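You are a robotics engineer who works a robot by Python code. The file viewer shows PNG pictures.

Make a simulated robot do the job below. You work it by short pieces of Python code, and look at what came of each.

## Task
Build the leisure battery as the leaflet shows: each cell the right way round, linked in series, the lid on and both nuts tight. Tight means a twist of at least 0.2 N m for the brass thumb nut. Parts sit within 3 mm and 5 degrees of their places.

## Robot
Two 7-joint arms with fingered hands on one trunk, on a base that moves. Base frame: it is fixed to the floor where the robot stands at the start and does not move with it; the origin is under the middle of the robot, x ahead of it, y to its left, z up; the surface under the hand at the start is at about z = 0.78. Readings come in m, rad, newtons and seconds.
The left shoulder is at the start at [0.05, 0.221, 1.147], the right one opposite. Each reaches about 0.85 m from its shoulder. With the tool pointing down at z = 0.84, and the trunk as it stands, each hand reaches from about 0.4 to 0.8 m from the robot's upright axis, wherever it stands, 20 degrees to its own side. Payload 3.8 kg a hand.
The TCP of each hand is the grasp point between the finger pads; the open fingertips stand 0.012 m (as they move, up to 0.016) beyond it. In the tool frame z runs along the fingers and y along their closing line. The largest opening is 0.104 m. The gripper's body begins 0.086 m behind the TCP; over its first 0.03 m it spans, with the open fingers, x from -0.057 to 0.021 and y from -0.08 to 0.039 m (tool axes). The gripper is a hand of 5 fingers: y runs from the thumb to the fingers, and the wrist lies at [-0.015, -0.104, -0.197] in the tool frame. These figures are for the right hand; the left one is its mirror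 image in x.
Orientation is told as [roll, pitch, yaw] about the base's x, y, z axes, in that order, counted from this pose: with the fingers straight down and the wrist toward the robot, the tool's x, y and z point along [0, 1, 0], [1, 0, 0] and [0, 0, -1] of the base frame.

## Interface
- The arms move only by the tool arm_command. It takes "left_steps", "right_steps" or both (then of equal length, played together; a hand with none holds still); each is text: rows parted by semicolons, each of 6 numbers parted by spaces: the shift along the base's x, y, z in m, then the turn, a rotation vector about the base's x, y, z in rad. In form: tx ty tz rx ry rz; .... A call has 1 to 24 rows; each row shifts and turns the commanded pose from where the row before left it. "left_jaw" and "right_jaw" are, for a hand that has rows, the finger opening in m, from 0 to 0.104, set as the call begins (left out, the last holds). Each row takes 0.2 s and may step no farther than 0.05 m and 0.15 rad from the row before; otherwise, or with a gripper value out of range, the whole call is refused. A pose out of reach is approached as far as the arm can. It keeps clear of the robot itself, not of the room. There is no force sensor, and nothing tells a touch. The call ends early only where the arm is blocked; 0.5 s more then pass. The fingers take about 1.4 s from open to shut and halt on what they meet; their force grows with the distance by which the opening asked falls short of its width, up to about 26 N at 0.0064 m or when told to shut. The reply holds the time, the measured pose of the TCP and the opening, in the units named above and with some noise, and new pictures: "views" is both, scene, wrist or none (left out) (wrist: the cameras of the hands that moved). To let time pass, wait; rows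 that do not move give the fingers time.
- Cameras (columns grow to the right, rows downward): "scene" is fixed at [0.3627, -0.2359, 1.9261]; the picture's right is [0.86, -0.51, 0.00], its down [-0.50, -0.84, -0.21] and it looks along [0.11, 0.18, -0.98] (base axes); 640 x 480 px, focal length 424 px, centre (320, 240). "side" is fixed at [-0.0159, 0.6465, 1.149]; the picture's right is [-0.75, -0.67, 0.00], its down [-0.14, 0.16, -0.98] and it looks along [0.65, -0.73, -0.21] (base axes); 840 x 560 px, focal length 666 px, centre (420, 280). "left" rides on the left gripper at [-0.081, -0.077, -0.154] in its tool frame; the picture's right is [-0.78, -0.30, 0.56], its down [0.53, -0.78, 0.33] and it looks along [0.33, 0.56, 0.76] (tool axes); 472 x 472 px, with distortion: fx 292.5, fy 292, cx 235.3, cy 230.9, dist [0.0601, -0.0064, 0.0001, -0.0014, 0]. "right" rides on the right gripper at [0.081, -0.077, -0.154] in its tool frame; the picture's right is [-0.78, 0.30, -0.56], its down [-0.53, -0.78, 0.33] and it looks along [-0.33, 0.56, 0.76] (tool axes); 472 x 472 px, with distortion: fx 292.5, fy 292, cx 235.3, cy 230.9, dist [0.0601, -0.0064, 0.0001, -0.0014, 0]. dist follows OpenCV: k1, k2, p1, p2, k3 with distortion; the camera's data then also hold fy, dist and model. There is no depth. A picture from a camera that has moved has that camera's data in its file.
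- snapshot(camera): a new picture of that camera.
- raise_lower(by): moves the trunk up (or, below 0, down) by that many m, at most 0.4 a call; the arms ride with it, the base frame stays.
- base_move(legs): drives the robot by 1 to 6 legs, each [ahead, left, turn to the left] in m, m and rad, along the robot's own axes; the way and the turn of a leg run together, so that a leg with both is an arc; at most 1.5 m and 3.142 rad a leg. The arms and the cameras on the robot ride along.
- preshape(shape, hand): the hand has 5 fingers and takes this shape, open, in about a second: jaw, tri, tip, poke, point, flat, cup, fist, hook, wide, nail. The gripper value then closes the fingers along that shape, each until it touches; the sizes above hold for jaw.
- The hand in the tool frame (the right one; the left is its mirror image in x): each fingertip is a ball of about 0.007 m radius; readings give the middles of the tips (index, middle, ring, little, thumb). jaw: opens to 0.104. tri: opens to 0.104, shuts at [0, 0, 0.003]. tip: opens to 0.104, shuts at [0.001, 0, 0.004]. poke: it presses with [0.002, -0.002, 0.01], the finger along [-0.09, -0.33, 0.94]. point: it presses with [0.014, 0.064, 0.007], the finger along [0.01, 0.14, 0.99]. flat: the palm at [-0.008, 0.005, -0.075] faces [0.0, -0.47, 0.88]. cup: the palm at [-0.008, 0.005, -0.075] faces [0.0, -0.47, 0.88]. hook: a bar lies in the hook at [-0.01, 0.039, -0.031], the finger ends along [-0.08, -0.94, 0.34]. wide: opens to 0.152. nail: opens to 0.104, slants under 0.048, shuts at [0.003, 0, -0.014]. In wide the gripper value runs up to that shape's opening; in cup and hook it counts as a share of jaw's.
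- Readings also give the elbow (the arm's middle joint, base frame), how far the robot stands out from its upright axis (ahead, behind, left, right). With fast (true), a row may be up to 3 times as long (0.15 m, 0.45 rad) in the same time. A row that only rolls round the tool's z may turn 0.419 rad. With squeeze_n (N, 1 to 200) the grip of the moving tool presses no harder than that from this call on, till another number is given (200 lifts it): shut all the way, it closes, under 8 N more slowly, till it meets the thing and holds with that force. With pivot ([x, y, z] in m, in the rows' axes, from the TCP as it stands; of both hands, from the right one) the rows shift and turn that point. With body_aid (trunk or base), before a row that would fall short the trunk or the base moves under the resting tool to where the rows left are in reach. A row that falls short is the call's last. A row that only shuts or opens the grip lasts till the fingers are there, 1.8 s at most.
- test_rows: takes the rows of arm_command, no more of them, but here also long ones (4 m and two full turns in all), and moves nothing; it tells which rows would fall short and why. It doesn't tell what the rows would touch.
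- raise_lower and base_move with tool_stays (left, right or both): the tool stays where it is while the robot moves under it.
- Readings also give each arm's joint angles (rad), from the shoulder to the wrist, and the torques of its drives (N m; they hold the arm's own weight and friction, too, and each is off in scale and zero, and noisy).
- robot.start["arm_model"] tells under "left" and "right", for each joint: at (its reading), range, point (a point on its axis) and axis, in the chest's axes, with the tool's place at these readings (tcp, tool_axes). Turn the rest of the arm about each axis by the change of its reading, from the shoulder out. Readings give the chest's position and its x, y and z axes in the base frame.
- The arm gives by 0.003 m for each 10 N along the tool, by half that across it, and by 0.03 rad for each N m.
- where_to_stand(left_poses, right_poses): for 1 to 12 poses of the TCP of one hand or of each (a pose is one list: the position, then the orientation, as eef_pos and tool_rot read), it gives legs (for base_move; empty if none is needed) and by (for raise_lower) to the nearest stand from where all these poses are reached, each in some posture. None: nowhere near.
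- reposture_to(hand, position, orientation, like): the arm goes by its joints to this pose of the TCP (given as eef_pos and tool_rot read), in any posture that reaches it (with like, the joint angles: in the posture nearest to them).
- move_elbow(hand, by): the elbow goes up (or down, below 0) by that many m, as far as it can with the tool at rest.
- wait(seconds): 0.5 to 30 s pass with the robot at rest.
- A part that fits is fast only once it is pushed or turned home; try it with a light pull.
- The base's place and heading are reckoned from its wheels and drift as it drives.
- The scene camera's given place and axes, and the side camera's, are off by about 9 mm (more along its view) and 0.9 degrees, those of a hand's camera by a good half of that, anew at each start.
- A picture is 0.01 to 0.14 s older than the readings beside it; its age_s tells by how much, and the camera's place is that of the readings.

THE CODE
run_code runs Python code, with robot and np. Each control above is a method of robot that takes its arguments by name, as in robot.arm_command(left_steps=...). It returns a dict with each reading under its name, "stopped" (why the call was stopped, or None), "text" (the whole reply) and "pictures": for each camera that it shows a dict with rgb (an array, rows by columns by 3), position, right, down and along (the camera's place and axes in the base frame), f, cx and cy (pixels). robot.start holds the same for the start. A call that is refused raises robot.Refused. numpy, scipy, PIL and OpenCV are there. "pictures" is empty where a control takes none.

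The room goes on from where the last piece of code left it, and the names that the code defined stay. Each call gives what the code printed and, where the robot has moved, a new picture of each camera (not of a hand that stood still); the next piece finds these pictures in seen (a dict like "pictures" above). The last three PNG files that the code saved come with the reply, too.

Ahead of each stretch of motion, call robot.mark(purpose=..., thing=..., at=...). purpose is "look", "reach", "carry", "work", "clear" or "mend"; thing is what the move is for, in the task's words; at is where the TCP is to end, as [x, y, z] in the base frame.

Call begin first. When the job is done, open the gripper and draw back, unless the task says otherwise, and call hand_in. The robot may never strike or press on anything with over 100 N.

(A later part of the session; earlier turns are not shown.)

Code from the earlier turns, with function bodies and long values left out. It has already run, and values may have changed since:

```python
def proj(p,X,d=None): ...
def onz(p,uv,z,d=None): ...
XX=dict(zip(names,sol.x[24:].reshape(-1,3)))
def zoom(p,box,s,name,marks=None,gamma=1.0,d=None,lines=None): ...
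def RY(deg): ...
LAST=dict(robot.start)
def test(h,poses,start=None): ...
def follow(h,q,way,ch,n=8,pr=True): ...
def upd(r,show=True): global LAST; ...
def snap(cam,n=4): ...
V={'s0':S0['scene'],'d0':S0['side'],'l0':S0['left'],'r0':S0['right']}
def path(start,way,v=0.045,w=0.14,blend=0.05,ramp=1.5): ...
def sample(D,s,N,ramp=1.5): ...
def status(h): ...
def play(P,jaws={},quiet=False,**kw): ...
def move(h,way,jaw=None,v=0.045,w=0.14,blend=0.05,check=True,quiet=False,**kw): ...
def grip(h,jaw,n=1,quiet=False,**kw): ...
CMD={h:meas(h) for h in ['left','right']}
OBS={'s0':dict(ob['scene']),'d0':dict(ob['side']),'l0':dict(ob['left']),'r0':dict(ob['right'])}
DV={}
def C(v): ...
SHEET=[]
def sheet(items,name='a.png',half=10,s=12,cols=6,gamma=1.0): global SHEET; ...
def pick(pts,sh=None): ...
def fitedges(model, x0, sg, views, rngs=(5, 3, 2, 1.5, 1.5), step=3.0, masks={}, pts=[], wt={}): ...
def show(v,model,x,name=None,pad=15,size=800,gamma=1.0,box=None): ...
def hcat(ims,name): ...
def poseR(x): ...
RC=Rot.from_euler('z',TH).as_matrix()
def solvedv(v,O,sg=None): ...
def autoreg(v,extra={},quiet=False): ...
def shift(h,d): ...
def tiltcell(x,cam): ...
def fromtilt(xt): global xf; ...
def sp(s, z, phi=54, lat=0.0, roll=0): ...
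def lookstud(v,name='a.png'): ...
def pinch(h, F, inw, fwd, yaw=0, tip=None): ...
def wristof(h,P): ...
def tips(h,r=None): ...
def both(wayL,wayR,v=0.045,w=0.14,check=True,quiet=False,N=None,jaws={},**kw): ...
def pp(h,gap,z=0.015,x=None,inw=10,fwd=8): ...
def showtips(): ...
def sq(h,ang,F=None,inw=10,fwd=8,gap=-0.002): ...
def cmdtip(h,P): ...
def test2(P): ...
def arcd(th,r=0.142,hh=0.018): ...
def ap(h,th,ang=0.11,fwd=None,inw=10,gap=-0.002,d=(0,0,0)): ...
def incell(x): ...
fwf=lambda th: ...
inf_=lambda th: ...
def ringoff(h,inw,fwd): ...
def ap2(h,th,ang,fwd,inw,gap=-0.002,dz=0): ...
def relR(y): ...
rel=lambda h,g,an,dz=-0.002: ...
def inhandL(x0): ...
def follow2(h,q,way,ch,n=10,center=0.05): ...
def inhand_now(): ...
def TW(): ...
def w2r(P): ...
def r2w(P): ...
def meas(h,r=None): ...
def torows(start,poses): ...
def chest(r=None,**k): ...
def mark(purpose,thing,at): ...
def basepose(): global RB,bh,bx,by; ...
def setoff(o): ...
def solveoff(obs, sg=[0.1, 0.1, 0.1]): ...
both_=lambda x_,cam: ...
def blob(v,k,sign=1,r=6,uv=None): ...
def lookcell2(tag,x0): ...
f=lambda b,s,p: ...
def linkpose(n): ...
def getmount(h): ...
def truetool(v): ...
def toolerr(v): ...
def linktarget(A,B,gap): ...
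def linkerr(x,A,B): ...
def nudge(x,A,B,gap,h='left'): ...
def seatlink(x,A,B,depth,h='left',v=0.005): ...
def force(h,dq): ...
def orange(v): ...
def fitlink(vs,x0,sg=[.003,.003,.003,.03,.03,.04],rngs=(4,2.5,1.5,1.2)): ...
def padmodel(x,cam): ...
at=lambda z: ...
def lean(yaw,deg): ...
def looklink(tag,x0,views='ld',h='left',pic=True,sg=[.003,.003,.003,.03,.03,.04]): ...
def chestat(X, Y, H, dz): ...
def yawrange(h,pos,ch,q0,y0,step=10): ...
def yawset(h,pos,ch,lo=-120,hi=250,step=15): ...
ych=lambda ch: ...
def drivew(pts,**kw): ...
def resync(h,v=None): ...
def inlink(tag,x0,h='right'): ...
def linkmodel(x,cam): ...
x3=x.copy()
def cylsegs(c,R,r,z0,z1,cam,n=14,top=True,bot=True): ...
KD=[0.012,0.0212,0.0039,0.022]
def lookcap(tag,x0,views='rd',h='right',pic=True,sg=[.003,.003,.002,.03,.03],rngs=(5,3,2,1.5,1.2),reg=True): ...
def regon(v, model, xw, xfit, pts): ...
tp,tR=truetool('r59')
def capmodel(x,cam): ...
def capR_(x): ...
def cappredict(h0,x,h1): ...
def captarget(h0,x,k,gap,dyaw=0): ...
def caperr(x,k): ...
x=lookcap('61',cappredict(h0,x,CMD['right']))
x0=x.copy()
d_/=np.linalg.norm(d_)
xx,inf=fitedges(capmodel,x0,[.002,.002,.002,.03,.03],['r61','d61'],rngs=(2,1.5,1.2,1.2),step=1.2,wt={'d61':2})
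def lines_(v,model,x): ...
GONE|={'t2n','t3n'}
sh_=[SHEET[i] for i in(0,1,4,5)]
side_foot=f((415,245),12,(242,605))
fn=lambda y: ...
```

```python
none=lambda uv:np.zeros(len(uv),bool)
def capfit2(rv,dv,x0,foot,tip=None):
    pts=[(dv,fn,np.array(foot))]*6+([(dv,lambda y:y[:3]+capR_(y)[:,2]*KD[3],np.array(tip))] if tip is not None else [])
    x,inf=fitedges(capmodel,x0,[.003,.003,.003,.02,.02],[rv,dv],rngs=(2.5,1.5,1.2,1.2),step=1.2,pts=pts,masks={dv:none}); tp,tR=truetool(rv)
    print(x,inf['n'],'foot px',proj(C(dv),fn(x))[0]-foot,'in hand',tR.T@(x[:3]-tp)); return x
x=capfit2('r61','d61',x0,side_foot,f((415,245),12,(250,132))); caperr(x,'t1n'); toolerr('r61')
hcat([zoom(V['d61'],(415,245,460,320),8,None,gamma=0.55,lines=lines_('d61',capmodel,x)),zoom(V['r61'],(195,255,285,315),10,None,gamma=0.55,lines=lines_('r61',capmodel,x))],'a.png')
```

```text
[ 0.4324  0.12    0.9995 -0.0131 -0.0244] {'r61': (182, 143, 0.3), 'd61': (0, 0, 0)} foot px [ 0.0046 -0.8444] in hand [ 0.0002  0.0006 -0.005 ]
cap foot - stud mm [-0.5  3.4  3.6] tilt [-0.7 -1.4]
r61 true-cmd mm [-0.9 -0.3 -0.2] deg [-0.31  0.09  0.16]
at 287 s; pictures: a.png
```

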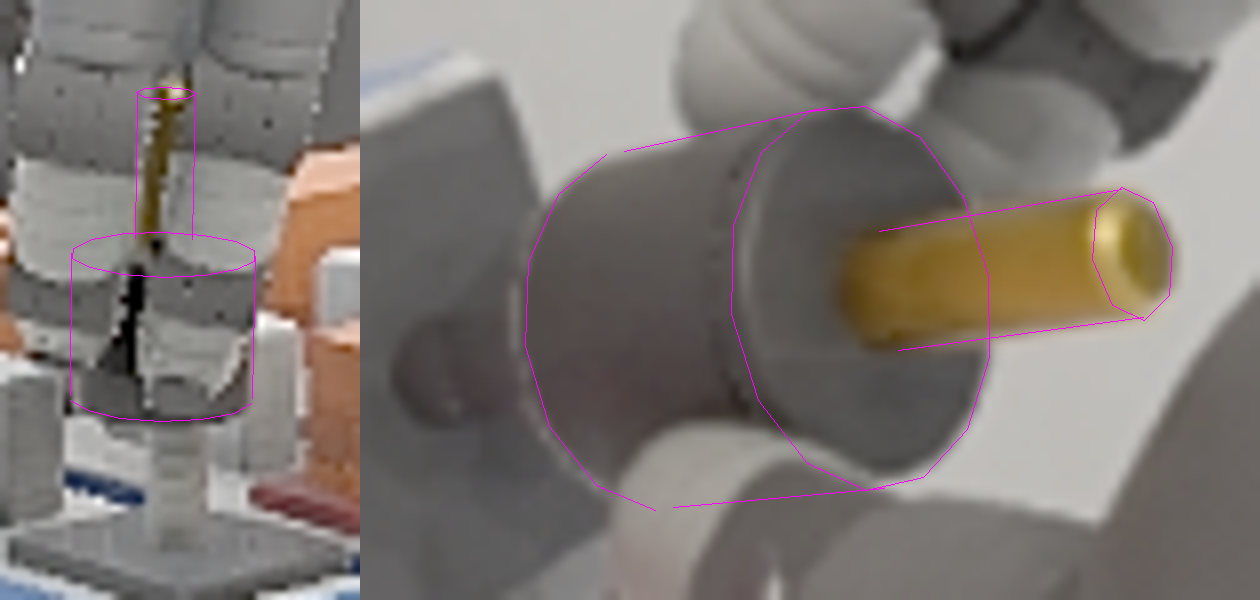

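```python
h0=CMD['right']; play({'right':[shift('right',RC@[0.0005,-0.0031,-0.0003])]},quiet=True)
V['r62']=snap('right',3); V['d62']=snap('side',4); autoreg('r62')
x=cappredict(h0,x,CMD['right'])
hcat([zoom(V['d62'],(415,245,460,320),12,None,gamma=0.55,marks=proj(C('d62'),np.array([XX['t1n'],fn(x)]))),zoom(V['r62'],(195,255,285,315),10,None,gamma=0.55,lines=lines_('r62',capmodel,x),marks=proj(C('r62'),np.array([XX['t1n'],XX['t1b'],fn(x)])))],'a.png'); toolerr('r62')
```

```text
r62 reg [0.6 0.7 0.3 1.  0.1 0.1] {'bB': 0.1, 'h1': 0.1, 'h5': 0.1, 'h6': 0.1, 't1b': 0.4}
r62 true-cmd mm [-0.3  0.1  0.9] deg [-0.29  0.08  0.11]
at 287 s; pictures: scene, side, a.png
```

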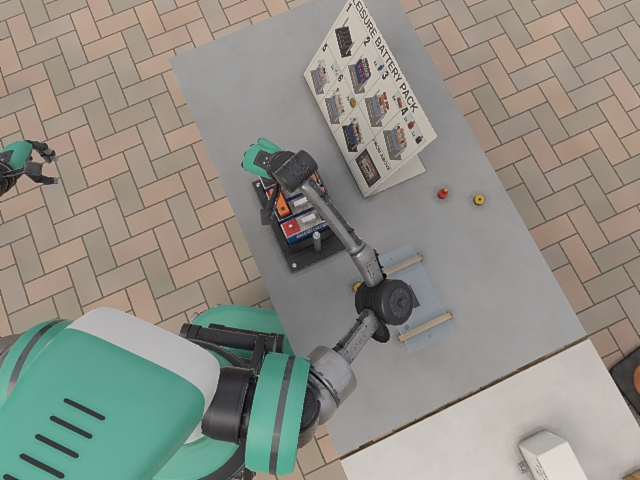

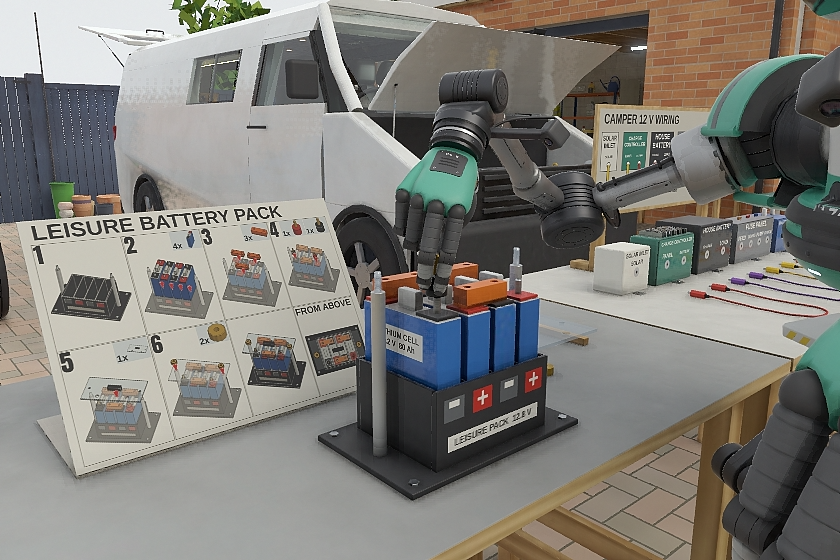

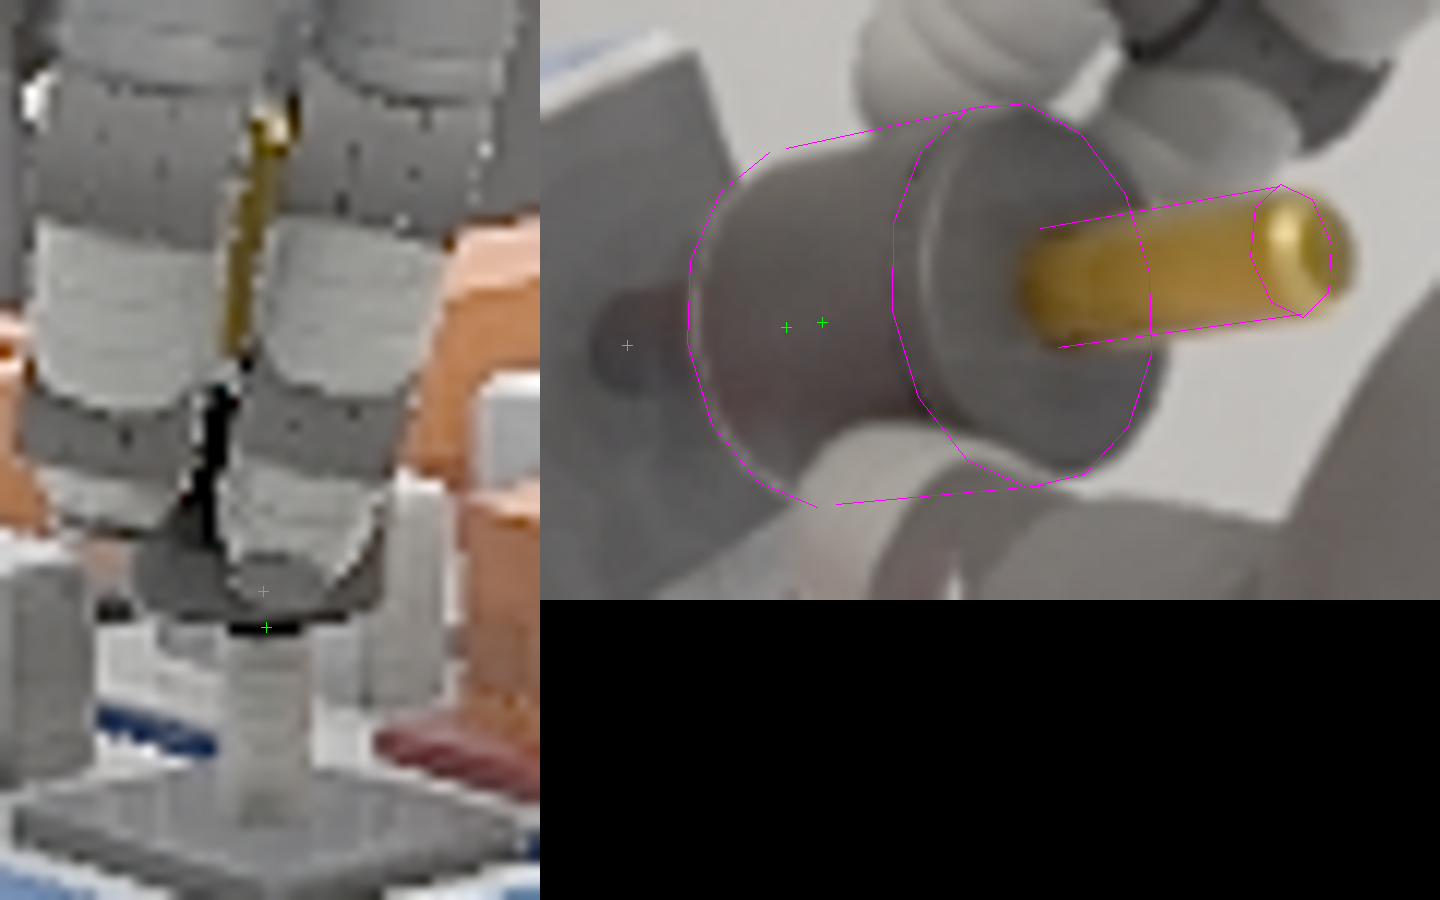

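```python
p,R=CMD['right']; p=p+[-0.0005,-0.0005,0]; tq0=np.array(LAST['right_joint torques'])
mark('work','black terminal cap',p-[0,0,0.024])
play({'right':[(p-[0,0,z],R) for z in(0.002,0.006,0.011,0.016,0.021,0.025)]}); print('force',force('right',np.array(LAST['right_joint torques'])-tq0))
V['r63']=snap('right',3); V['d63']=snap('side',4); autoreg('r63'); toolerr('r63')
x=np.r_[XX['t1n'][:2],0.9571+KD[1],0,0]
hcat([zoom(V['d63'],(415,245,460,325),11,None,gamma=0.55,lines=lines_('d63',capmodel,x)),zoom(V['r63'],(195,255,285,315),10,None,gamma=0.55,lines=lines_('r63',capmodel,x))],'a.png')
```

```text
t 288.9 rows 6
right pos [0.4342 0.1148 0.9734] rpy [-12.09   0.17 121.15] err mm [-0.1 -1.9  3.9] deg [-0.1  -0.17  0.15] w 0.0151 
   q [1.096, 0.625, -0.731, 1.84, 1.204, -1.414, -0.41] tq [12.45, 3.03, 4.71, 2.56, 0.6, -0.15, 0.13] elbow [0.5242, -0.2353, 1.02]
force [-1.3 -0.3 -7.5]
r63 reg [ 1.6  0.5 -0.8  0.8  0.7  0.1] {'bB': 0.1, 'h1': 0.0, 'h5': 0.3, 'h6': 0.2}
r63 true-cmd mm [-0.1 -0.3  4.3] deg [-0.07  0.1   0.03]
at 289 s; pictures: scene, right, side, a.png
```

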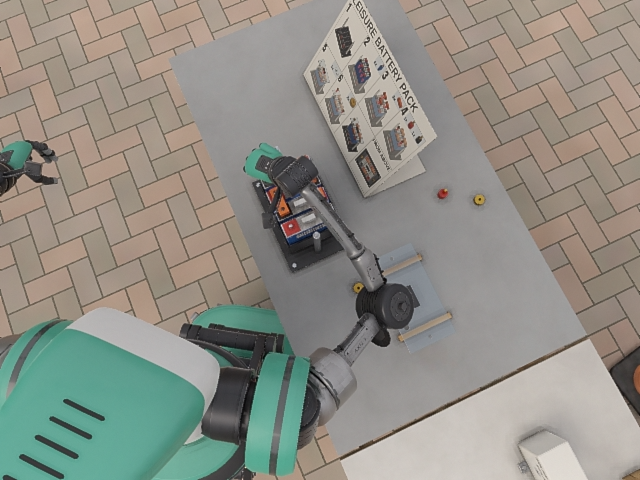

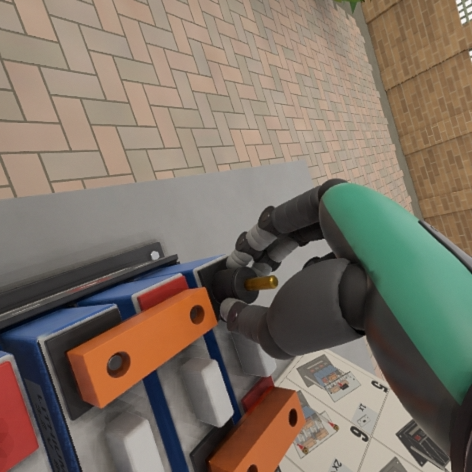

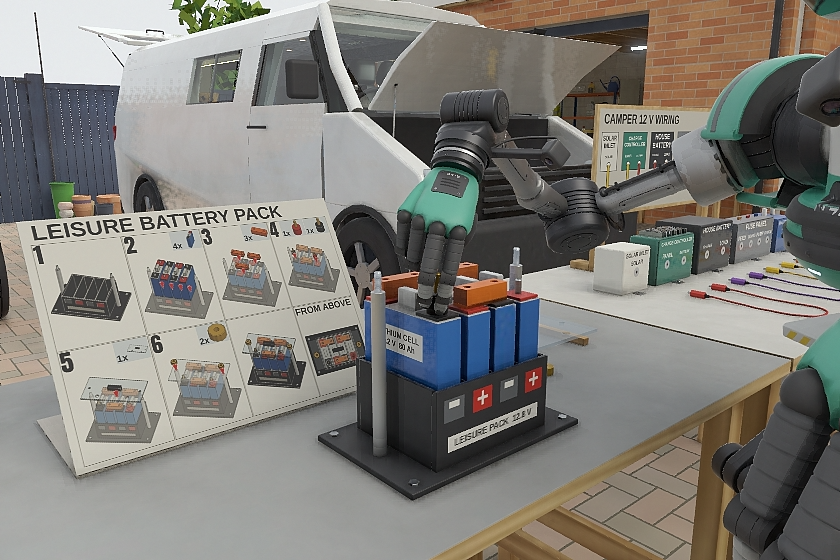

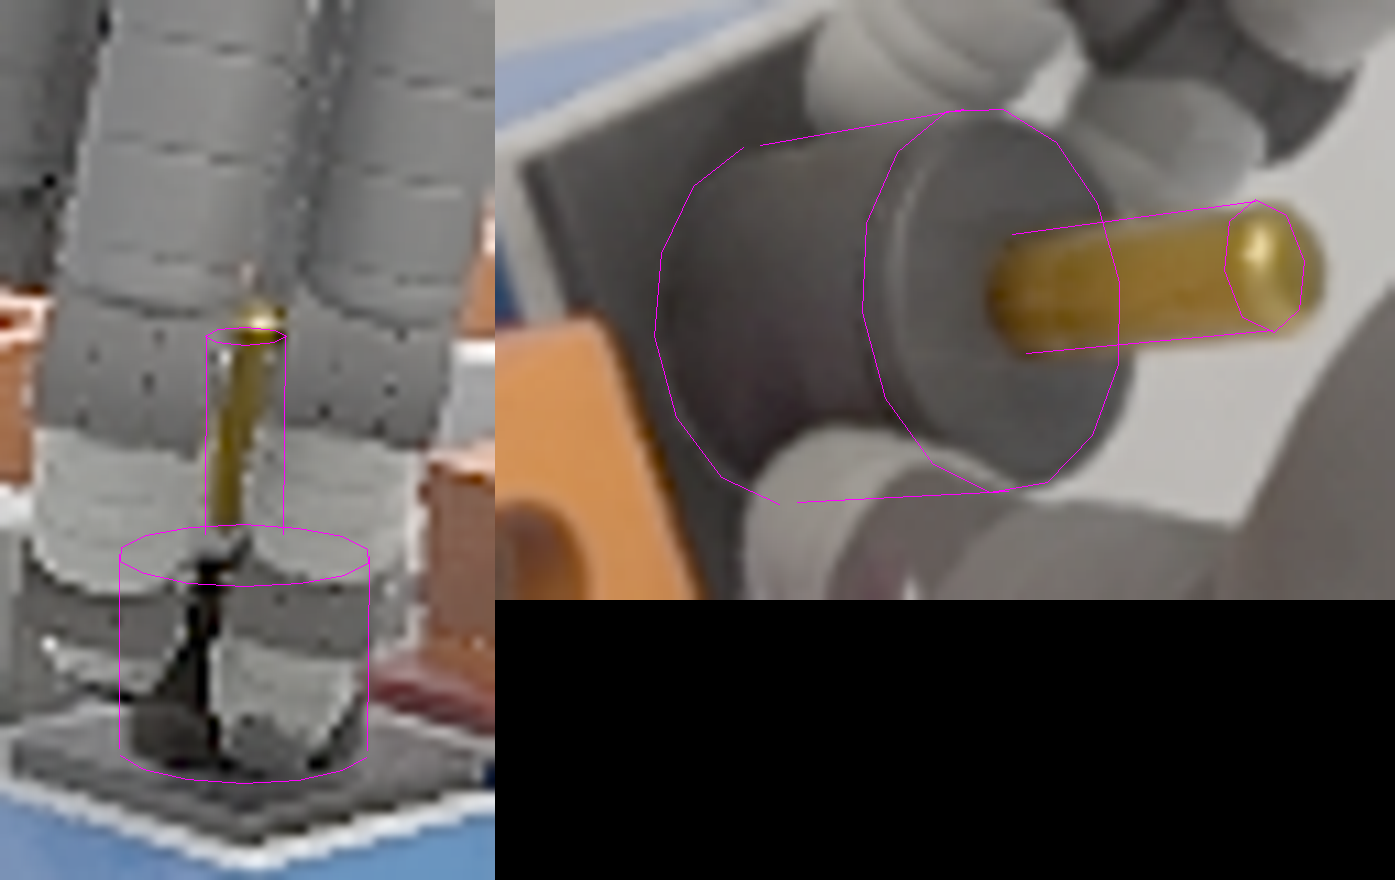

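```python
KD[:]=[0.0121,0.022,0.0038,0.021]
p,R=CMD['right']
mark('clear','black terminal cap',np.r_[p[:2],1.03])
play({'right':[(p+[0,0,0.004],R),(p+[0,0,0.004],R),(p+[0,0,0.004],R)]},{'right':0.034},quiet=True); print(LAST['right_width'])
ck=XX['capR'].copy(); gk=np.r_[ck[:2],0.7975]
way=[((p[0],p[1],1.04),R),((0.56,0.0,1.06),lean(95,6)),((0.76,-0.15,0.97),58),((ck[0],ck[1]-0.004,0.85),50),((ck[0],ck[1],0.838),50)]
follow('right',LAST['right_joint angles'],way,chest())
mark('reach','red terminal cap',gk)
D,s,N=path(CMD['right'],way,0.045,0.14,0.03); P=sample(D,s,N); print(test('right',P+[(gk,RY(50))]).split('\n')[0])
play({'right':[(p+[0,0,0.015],R),(p+[0,0,0.04],R)]},quiet=True)
move('right',way,jaw=0.046,blend=0.03)
V['d64']=snap('side',3); V['s64']=snap('scene',3); V['r64']=snap('right',3); autoreg('r64'); toolerr('r64')
xb,inf=fitedges(capmodel,[*XX['t1n'][:2],0.979,0,0],[.001,.001,.002,.02,.02],['d64','s64'],rngs=(2,1.5,1.2),step=1.2); print(xb,inf['n']); caperr(xb,'t1n')
DV.pop('r64',None)
x,inf=fitedges(capmodel,[*ck[:2],0.802,0,0],[.003,.003,1e-5,1e-5,1e-5],['r64'],rngs=(5,3,2,1.5,1.2),step=1.2); print(x,inf['n']); e=toolerr('r64')
hcat([show('d64',capmodel,xb,size=600,pad=15,gamma=0.6),show('r64',capmodel,x,size=600,pad=25,gamma=0.7)],'a.png')
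```

```text
0.0322
[0.434 0.117 1.04 ]  [ 1.38  0.69 -0.89  1.79  1.4  -1.4  -0.34] margin 0.59 err 0.000 elbow [ 0.52 -0.27  1.08]
[0.56 0.   1.06]  [ 1.41  1.14 -0.88  1.86  1.55 -1.35 -0.15] margin 0.62 err 0.000 elbow [ 0.52 -0.4   1.12]
[ 0.76 -0.15  0.97] 58 [ 1.19  1.47 -0.94  1.53  1.58 -1.04 -0.12] margin 0.66 err 0.000 elbow [ 0.49 -0.49  1.13]
[ 0.831 -0.118  0.85 ] 50 [ 1.13  1.14 -1.    1.08  1.45 -0.85 -0.16] margin 1.00 err 0.000 elbow [ 0.52 -0.41  1.08]
[ 0.831 -0.114  0.838] 50 [ 1.11  1.11 -0.98  1.05  1.43 -0.84 -0.17] margin 1.02 err 0.000 elbow [ 0.52 -0.4   1.07]
every row is in reach
t 294.5 rows 16
right pos [ 0.8323 -0.1164  0.8357] rpy [ 0.    0.46 50.39] err mm [ 1.5 -2.6 -2.3] deg [-0.35  0.29  0.39] w 0.0455 
   q [0.855, 0.953, -0.419, 1.037, 1.134, -1.023, -0.257] tq [14.33, 12.93, 6.97, 4.64, 0.37, 0.67, 0.17] elbow [0.54, -0.3459, 1.027]
no registration r64 []
r64 true-cmd mm [ 0.6 -1.2  0.4] deg [-0.17  0.23  0.37]
[ 0.4334  0.1159  0.9793 -0.0082 -0.023 ] {'d64': (105, 81, 0.25), 's64': (32, 28, 0.17)}
cap foot - stud mm [  1.   -0.5 -17.4] tilt [-0.5 -1.3]
[ 0.8319 -0.1128  0.802  -0.      0.    ] {'r64': (168, 142, 0.19)}
r64 true-cmd mm [ 0.6 -1.2  0.4] deg [-0.17  0.23  0.37]
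at 295 s; pictures: scene, right, side, a.png
```

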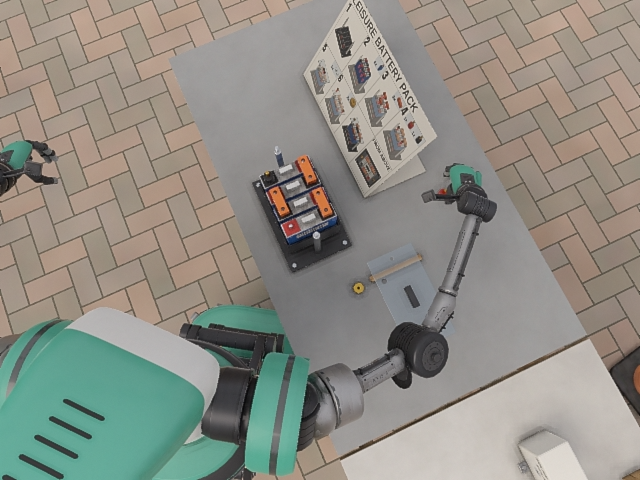

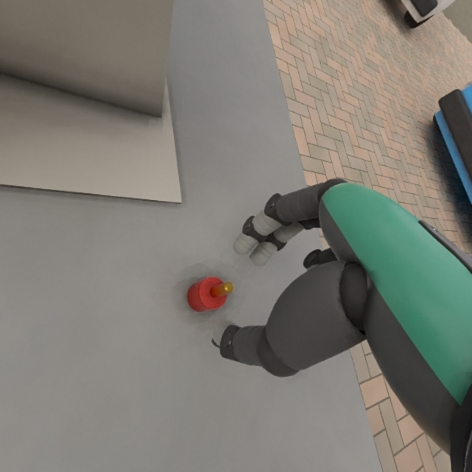

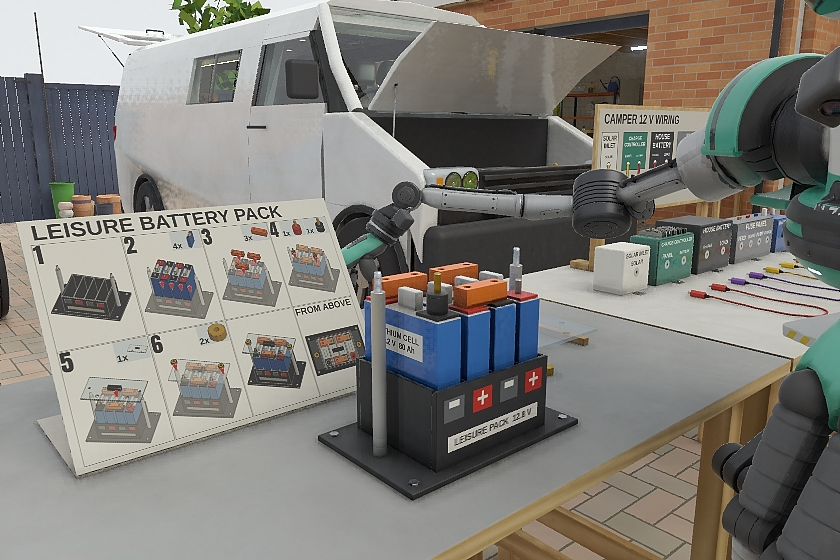

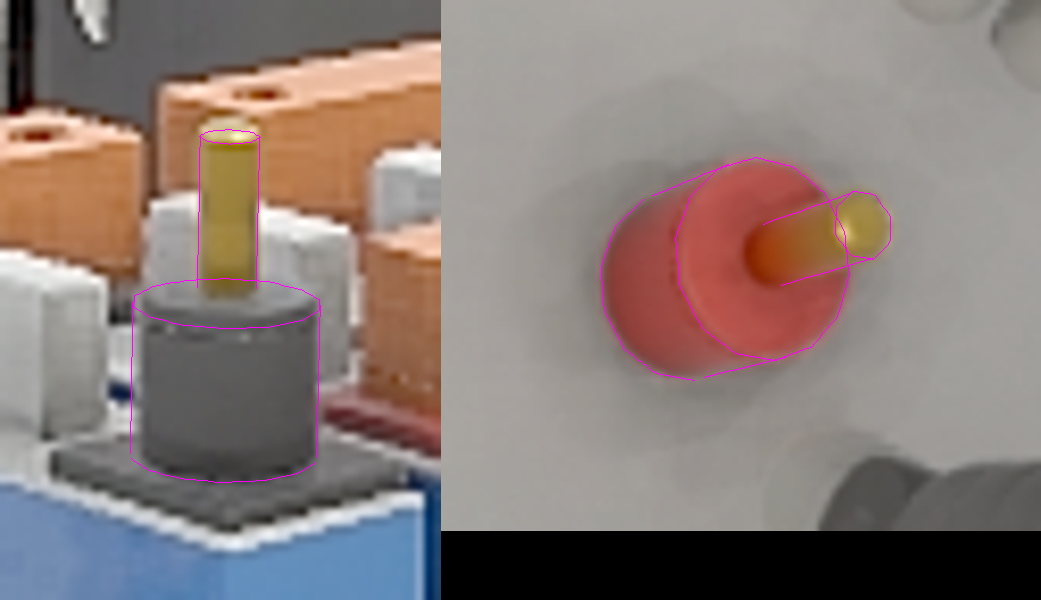

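```python
gk=np.r_[x[:2],0.7975]-e*[1,1,0]; Rk=RY(50)
move('right',[(gk+[0,0,0.012],Rk),(gk,Rk)],v=0.018,quiet=True,blend=0.005); grip('right',0.0,quiet=True); status('right'); print(LAST['right_fingertips'])
GONE|={'capR','t1n','t1b'}
V['r65']=snap('right',3)
x,inf=fitedges(capmodel,x,[.003,.003,1e-5,1e-5,1e-5],['r65'],rngs=(5,3,2,1.5,1.2),step=1.2); tp,tR=truetool('r65'); print(x,inf['n'],'in hand',tR.T@(x[:3]-tp)); e=toolerr('r65')
ih=tR.T@(x[:3]-tp)
assert np.abs(ih[:2]).max()<0.004 and 0.012<LAST['right_width']<0.022
h0=CMD['right']; p,R=h0; x[:3]=p+R@ih
H=captarget(h0,x,'t4n',0.006,83)
way=[(p+[0,-0.002,0.05],R),((0.72,-0.15,0.97),RY(70)),((0.52,-0.07,1.06),RY(112)),(H[0]+[0.004,0,0.045],H[1]),H]
follow('right',LAST['right_joint angles'],way,chest())
mark('carry','red terminal cap',H[0]-[0,0,0.023])
move('right',way,blend=0.03); upd(robot.wait(seconds=0.5),False)
x=cappredict(h0,x,CMD['right']); V['r66']=snap('right',3); V['d66']=snap('side',4); autoreg('r66'); toolerr('r66')
hcat([zoom(V['d66'],(495,230,540,305),12,None,gamma=0.7,marks=proj(C('d66'),np.array([XX['t4n'],fn(x)]))),zoom(V['r66'],(195,245,285,315),10,None,gamma=0.7,lines=lines_('r66',capmodel,x),marks=proj(C('r66'),np.array([XX['t4n'],fn(x)])))],'a.png')
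zoom(V['r66'],(0,0,472,472),2.5,'b.png',marks=proj(C('r66'),np.array([XX[k] for k in XX if k not in GONE])),gamma=0.8)
```

```text
right pos [ 0.8319 -0.114   0.7962] rpy [-0.17  0.29 50.39] err mm [ 0.6 -2.4 -1.3] deg [-0.33  0.05  0.39] w 0.0146 
   q [0.829, 0.901, -0.424, 0.96, 1.129, -0.946, -0.307] tq [14.22, 12.79, 6.41, 4.68, 0.48, 0.58, 0.12] elbow [0.5354, -0.3331, 1.0152]
[[0.0079, 0.0141, 0.0043], [-0.0088, 0.0141, 0.0036], [-0.0244, -0.007, -0.057], [-0.0357, -0.0083, -0.0628], [-0.0007, -0.0179, 0.003]]
[ 0.8315 -0.1127  0.802  -0.      0.    ] {'r65': (173, 144, 0.24)} in hand [-0.0007 -0.0003 -0.0048]
r65 true-cmd mm [-0.1 -0.4 -0.3] deg [-0.21  0.23  0.45]
[ 0.831 -0.114  0.848]  [ 0.86  0.96 -0.42  1.06  1.13 -1.03 -0.23] margin 0.94 err 0.000 elbow [ 0.5  -0.39  1.03]
[ 0.72 -0.15  0.97]  [ 0.44  1.45 -0.14  1.63  1.64 -1.12 -0.3 ] margin 0.87 err 0.000 elbow [ 0.49 -0.5   1.12]
[ 0.52 -0.07  1.06]  [ 0.98  1.2  -0.37  1.95  1.8  -1.53 -0.42] margin 0.47 err 0.000 elbow [ 0.51 -0.44  1.09]
[ 0.42  -0.015  1.043]  [ 1.25  1.02 -0.75  2.01  1.86 -1.49 -0.5 ] margin 0.48 err 0.000 elbow [ 0.52 -0.37  1.09]
[ 0.416 -0.015  0.998]  [ 1.24  1.1  -0.88  2.05  1.84 -1.35 -0.56] margin 0.46 err 0.000 elbow [ 0.52 -0.39  1.09]
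t 301.0 rows 15
right pos [ 0.4155 -0.0155  0.9985] rpy [  0.06   0.23 133.24] err mm [-0.2 -0.9  0.6] deg [-0.21 -0.11  0.24] w 0.0161 
   q [0.951, 0.895, -0.503, 2.053, 1.672, -1.581, -0.511] tq [12.63, 4.98, 7.56, 2.03, 0.72, 0.63, 0.11] elbow [0.5422, -0.3207, 1.0305]
r66 reg [ 0.1 -0.6  0.   0.3  1.6  3.9] {'bC': 0.7, 'lh2': 0.1, 'h3': 0.1}
r66 true-cmd mm [-1.  -0.1  1.7] deg [-0.2   0.07  0.34]
at 301 s; pictures: scene, right, side, a.png, b.png
```

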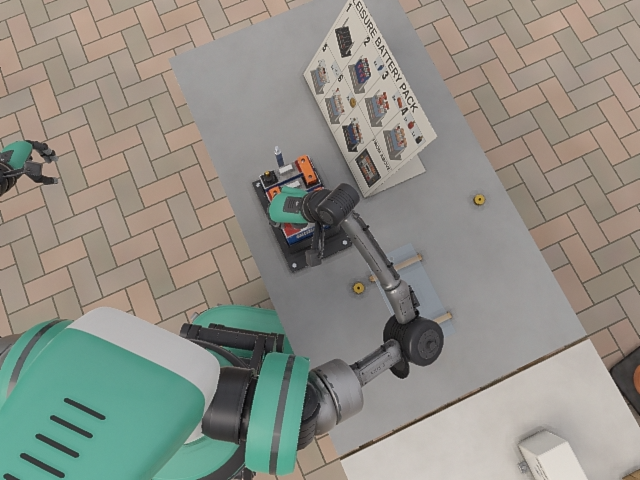

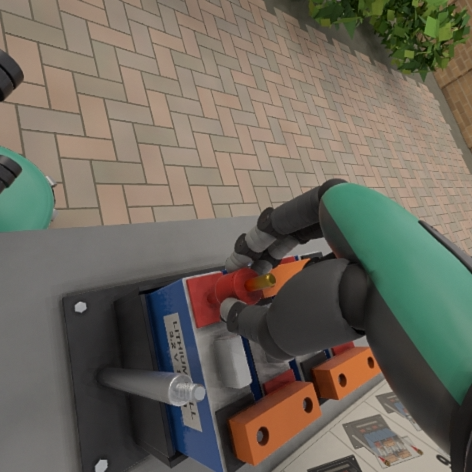

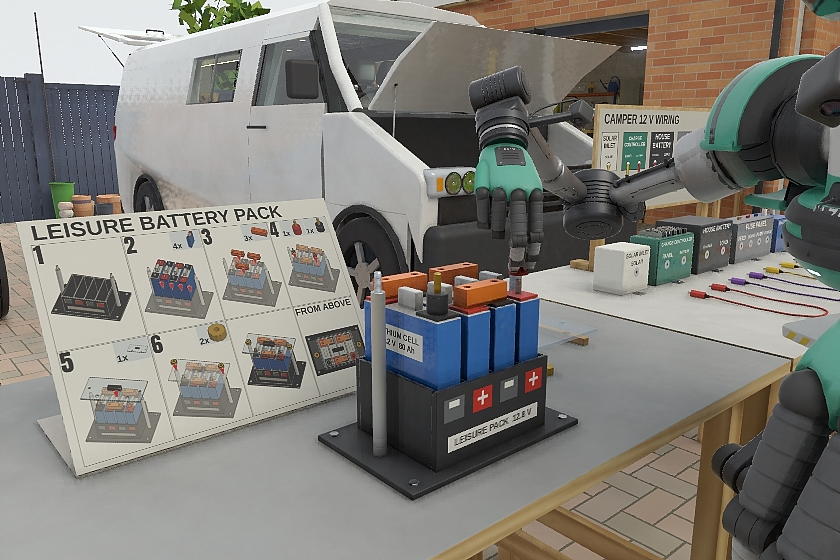

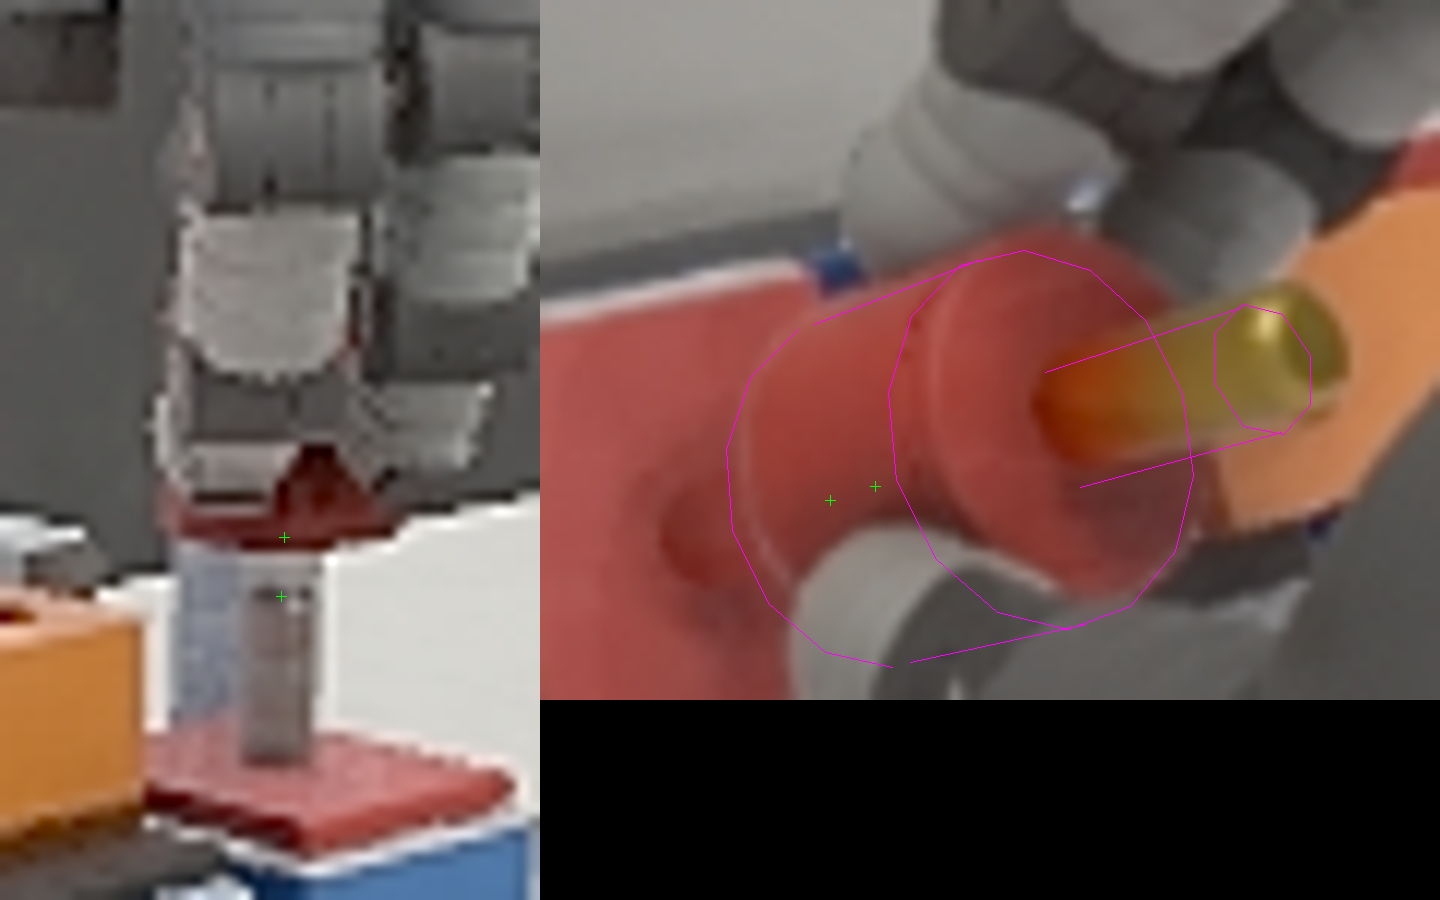

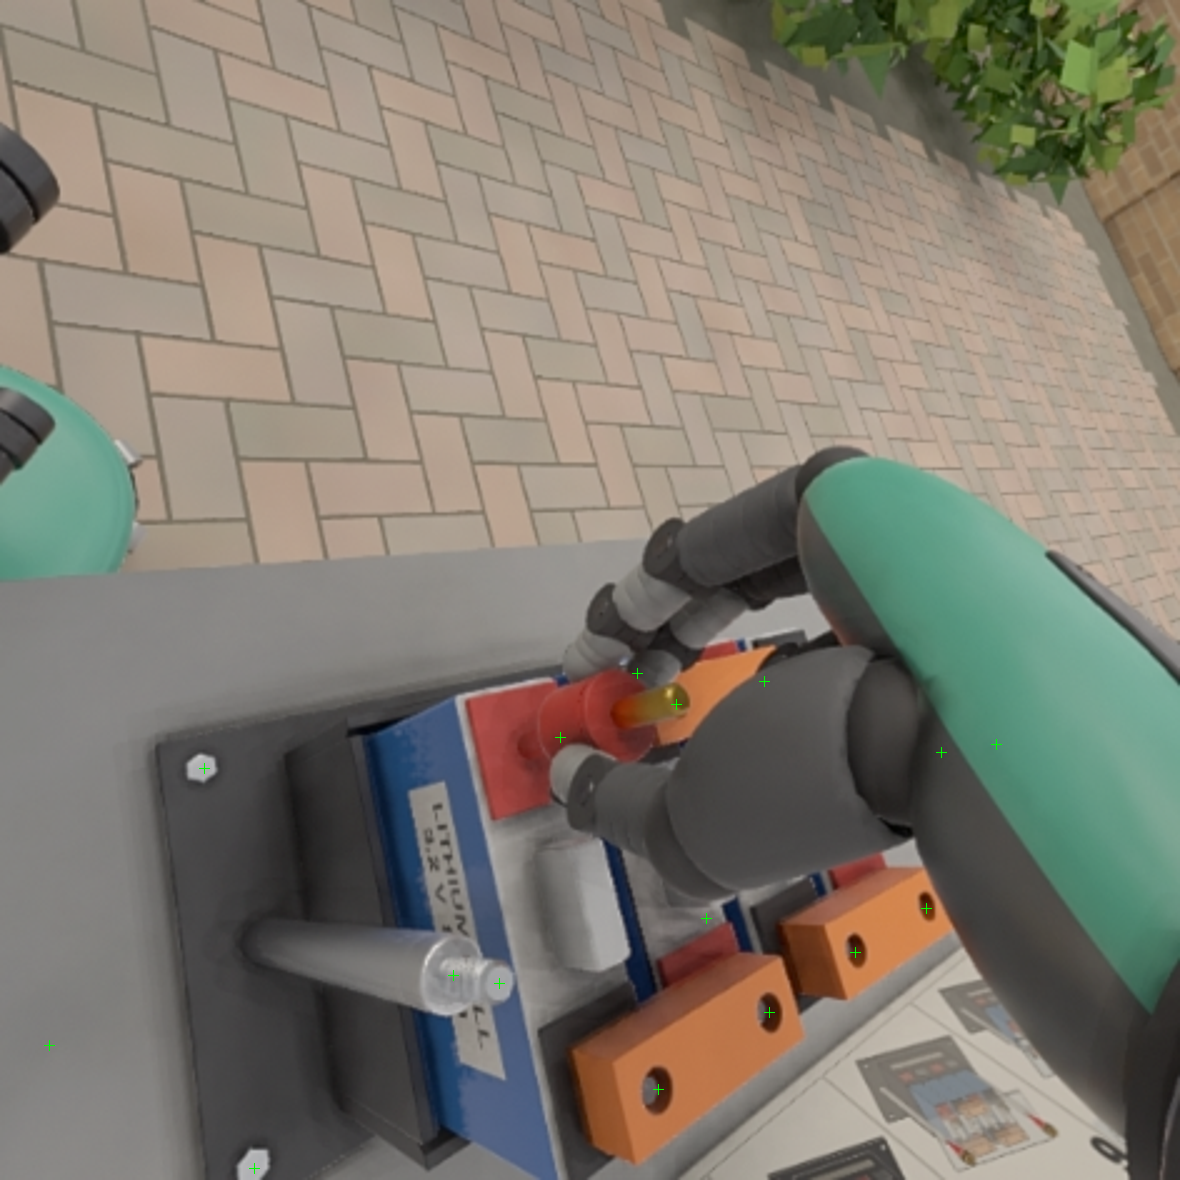

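```python
OBS['r66']={k:tuple(np.array(v)/2.5) for k,v in dict(bC=(202,768),pRt=(496,983),h4=(657,1090),h3=(769,1012),h2=(855,950),h1=(927,907)).items()}
print(solvedv('r66',OBS['r66']),DV['r66'])
x=capfit2('r66','d66',x+[-0.001,0,0.001,0,0],f((495,230),12,(281,527))); er=caperr(x,'t4n')
hcat([zoom(V['d66'],(495,230,540,305),9,None,gamma=0.7,lines=lines_('d66',capmodel,x)),zoom(V['r66'],(195,245,285,315),10,None,gamma=0.7,lines=lines_('r66',capmodel,x),marks=proj(C('r66'),np.array([XX['t4n']-[0,0,0.0176],XX['t4n'],fn(x)])))],'a.png')
```

```text
{'bC': np.float64(0.030511739506188847), 'pRt': np.float64(0.26085955522976967), 'h4': np.float64(0.35777956642396486), 'h3': np.float64(0.07365666078279431), 'h2': np.float64(0.35588412361076055), 'h1': np.float64(0.1782640340990225)} [ 0.0006  0.0005 -0.0004 -0.0006  0.0021  0.0015]
[ 0.416  -0.0146  1.0039  0.0676 -0.004 ] {'r66': (124, 93, 0.31), 'd66': (0, 0, 0)} foot px [0.014  0.0126] in hand [ 0.0002 -0.0011 -0.0048]
cap foot - stud mm [-0.5  1.1  7.4] tilt [ 3.9 -0.2]
at 301 s; pictures: a.png
```

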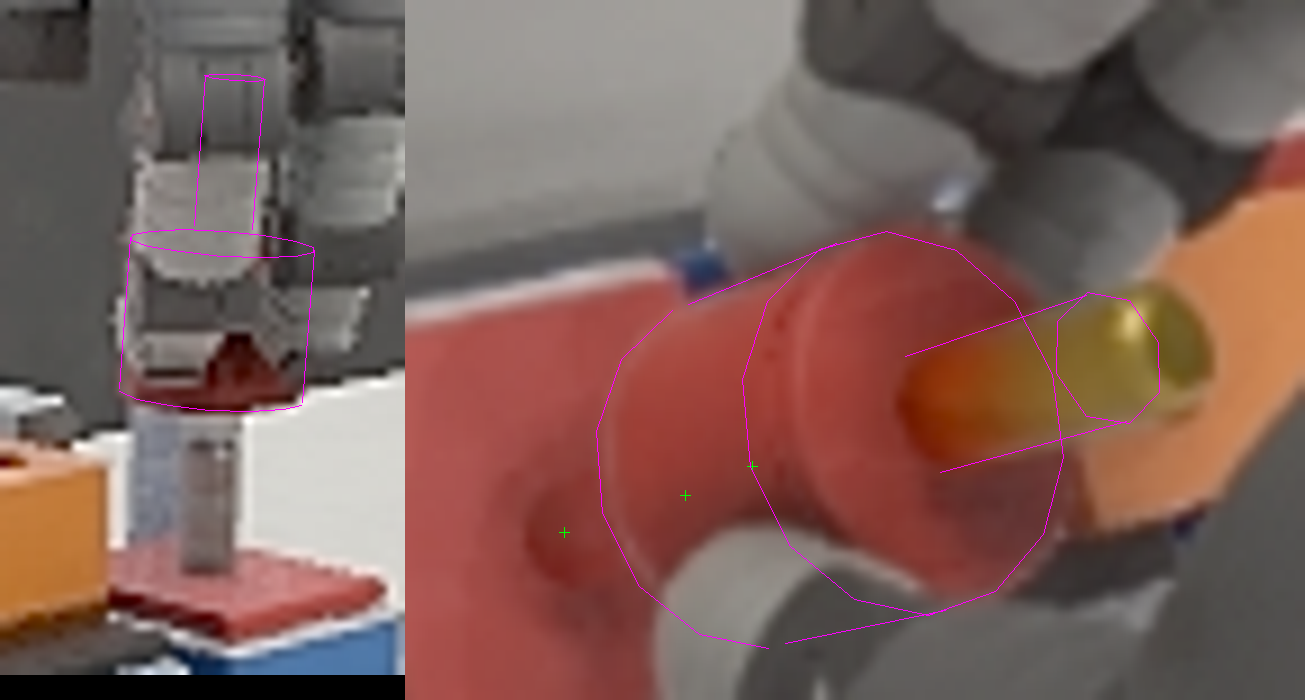

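```python
tipuv=np.array(f((195,245),10,(1160-405,347))); foot=np.array(f((495,230),12,(281,527)))
x,inf=fitedges(capmodel,[0.4155,-0.0135,1.004,0,0],[.003,.003,.003,.02,.02],['r66','d66'],rngs=(2,1.5,1.2,1.2),step=1.2,pts=[('d66',fn,foot)]*6+[('r66',lambda y:y[:3]+capR_(y)[:,2]*KD[3],tipuv)]*4,masks={'d66':none}); print(x,inf['n']); er=caperr(x,'t4n')
zoom(V['r66'],(195,245,285,315),10,'b.png',gamma=0.7,lines=lines_('r66',capmodel,x))
if np.abs(er[:2]).max()<2.5 and np.abs(np.degrees(x[3:])).max()<3:
    p,R=CMD['right']; p=p-RC@[er[0]/1000*0.9,er[1]/1000*0.9,0]; tq0=np.array(LAST['right_joint torques']); d=er[2]/1000
    mark('work','red terminal cap',p-[0,0,d+0.021])
    play({'right':[(p-[0,0,z],R) for z in(d-0.003,d,d+0.004,d+0.009,d+0.014,d+0.018,d+0.0215)]}); print('force',force('right',np.array(LAST['right_joint torques'])-tq0))
    V['r67']=snap('right',3); V['d67']=snap('side',4); GONE|={'lh2'}; autoreg('r67'); toolerr('r67')
    x=np.r_[XX['t4n'][:2],0.9571+KD[1],0,0]
    hcat([zoom(V['d67'],(495,230,540,305),9,None,gamma=0.7,lines=lines_('d67',capmodel,x)),zoom(V['r67'],(195,245,285,315),10,None,gamma=0.7,lines=lines_('r67',capmodel,x))],'a.png')
```

```text
[ 0.416  -0.0137  1.0039  0.0166 -0.0018] {'r66': (121, 71, 0.41), 'd66': (0, 0, 0)}
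cap foot - stud mm [-0.5  1.   7.3] tilt [ 1.  -0.1]
t 303.2 rows 7
right pos [ 0.4162 -0.0163  0.9707] rpy [ -0.23   0.11 133.07] err mm [ 0.2 -0.8  1.6] deg [ 0.07 -0.25  0.07] w 0.0167 
   q [0.873, 0.92, -0.504, 2.066, 1.642, -1.525, -0.555] tq [9.25, 7.08, 4.36, 1.87, 0.18, -0.54, 0.12] elbow [0.5383, -0.3313, 1.0217]
force [-0.1 -1.5 -9.7]
r67 reg [-0.6  1.6  1.4  0.2 -0.4  0.2] {'bC': 0.2, 'h3': 0.2, 'h4': 0.6, 'h2': 0.3}
r67 true-cmd mm [-0.3  0.4  4. ] deg [ 0.12 -0.05  0.07]
at 303 s; pictures: scene, right, side, b.png, a.png
```

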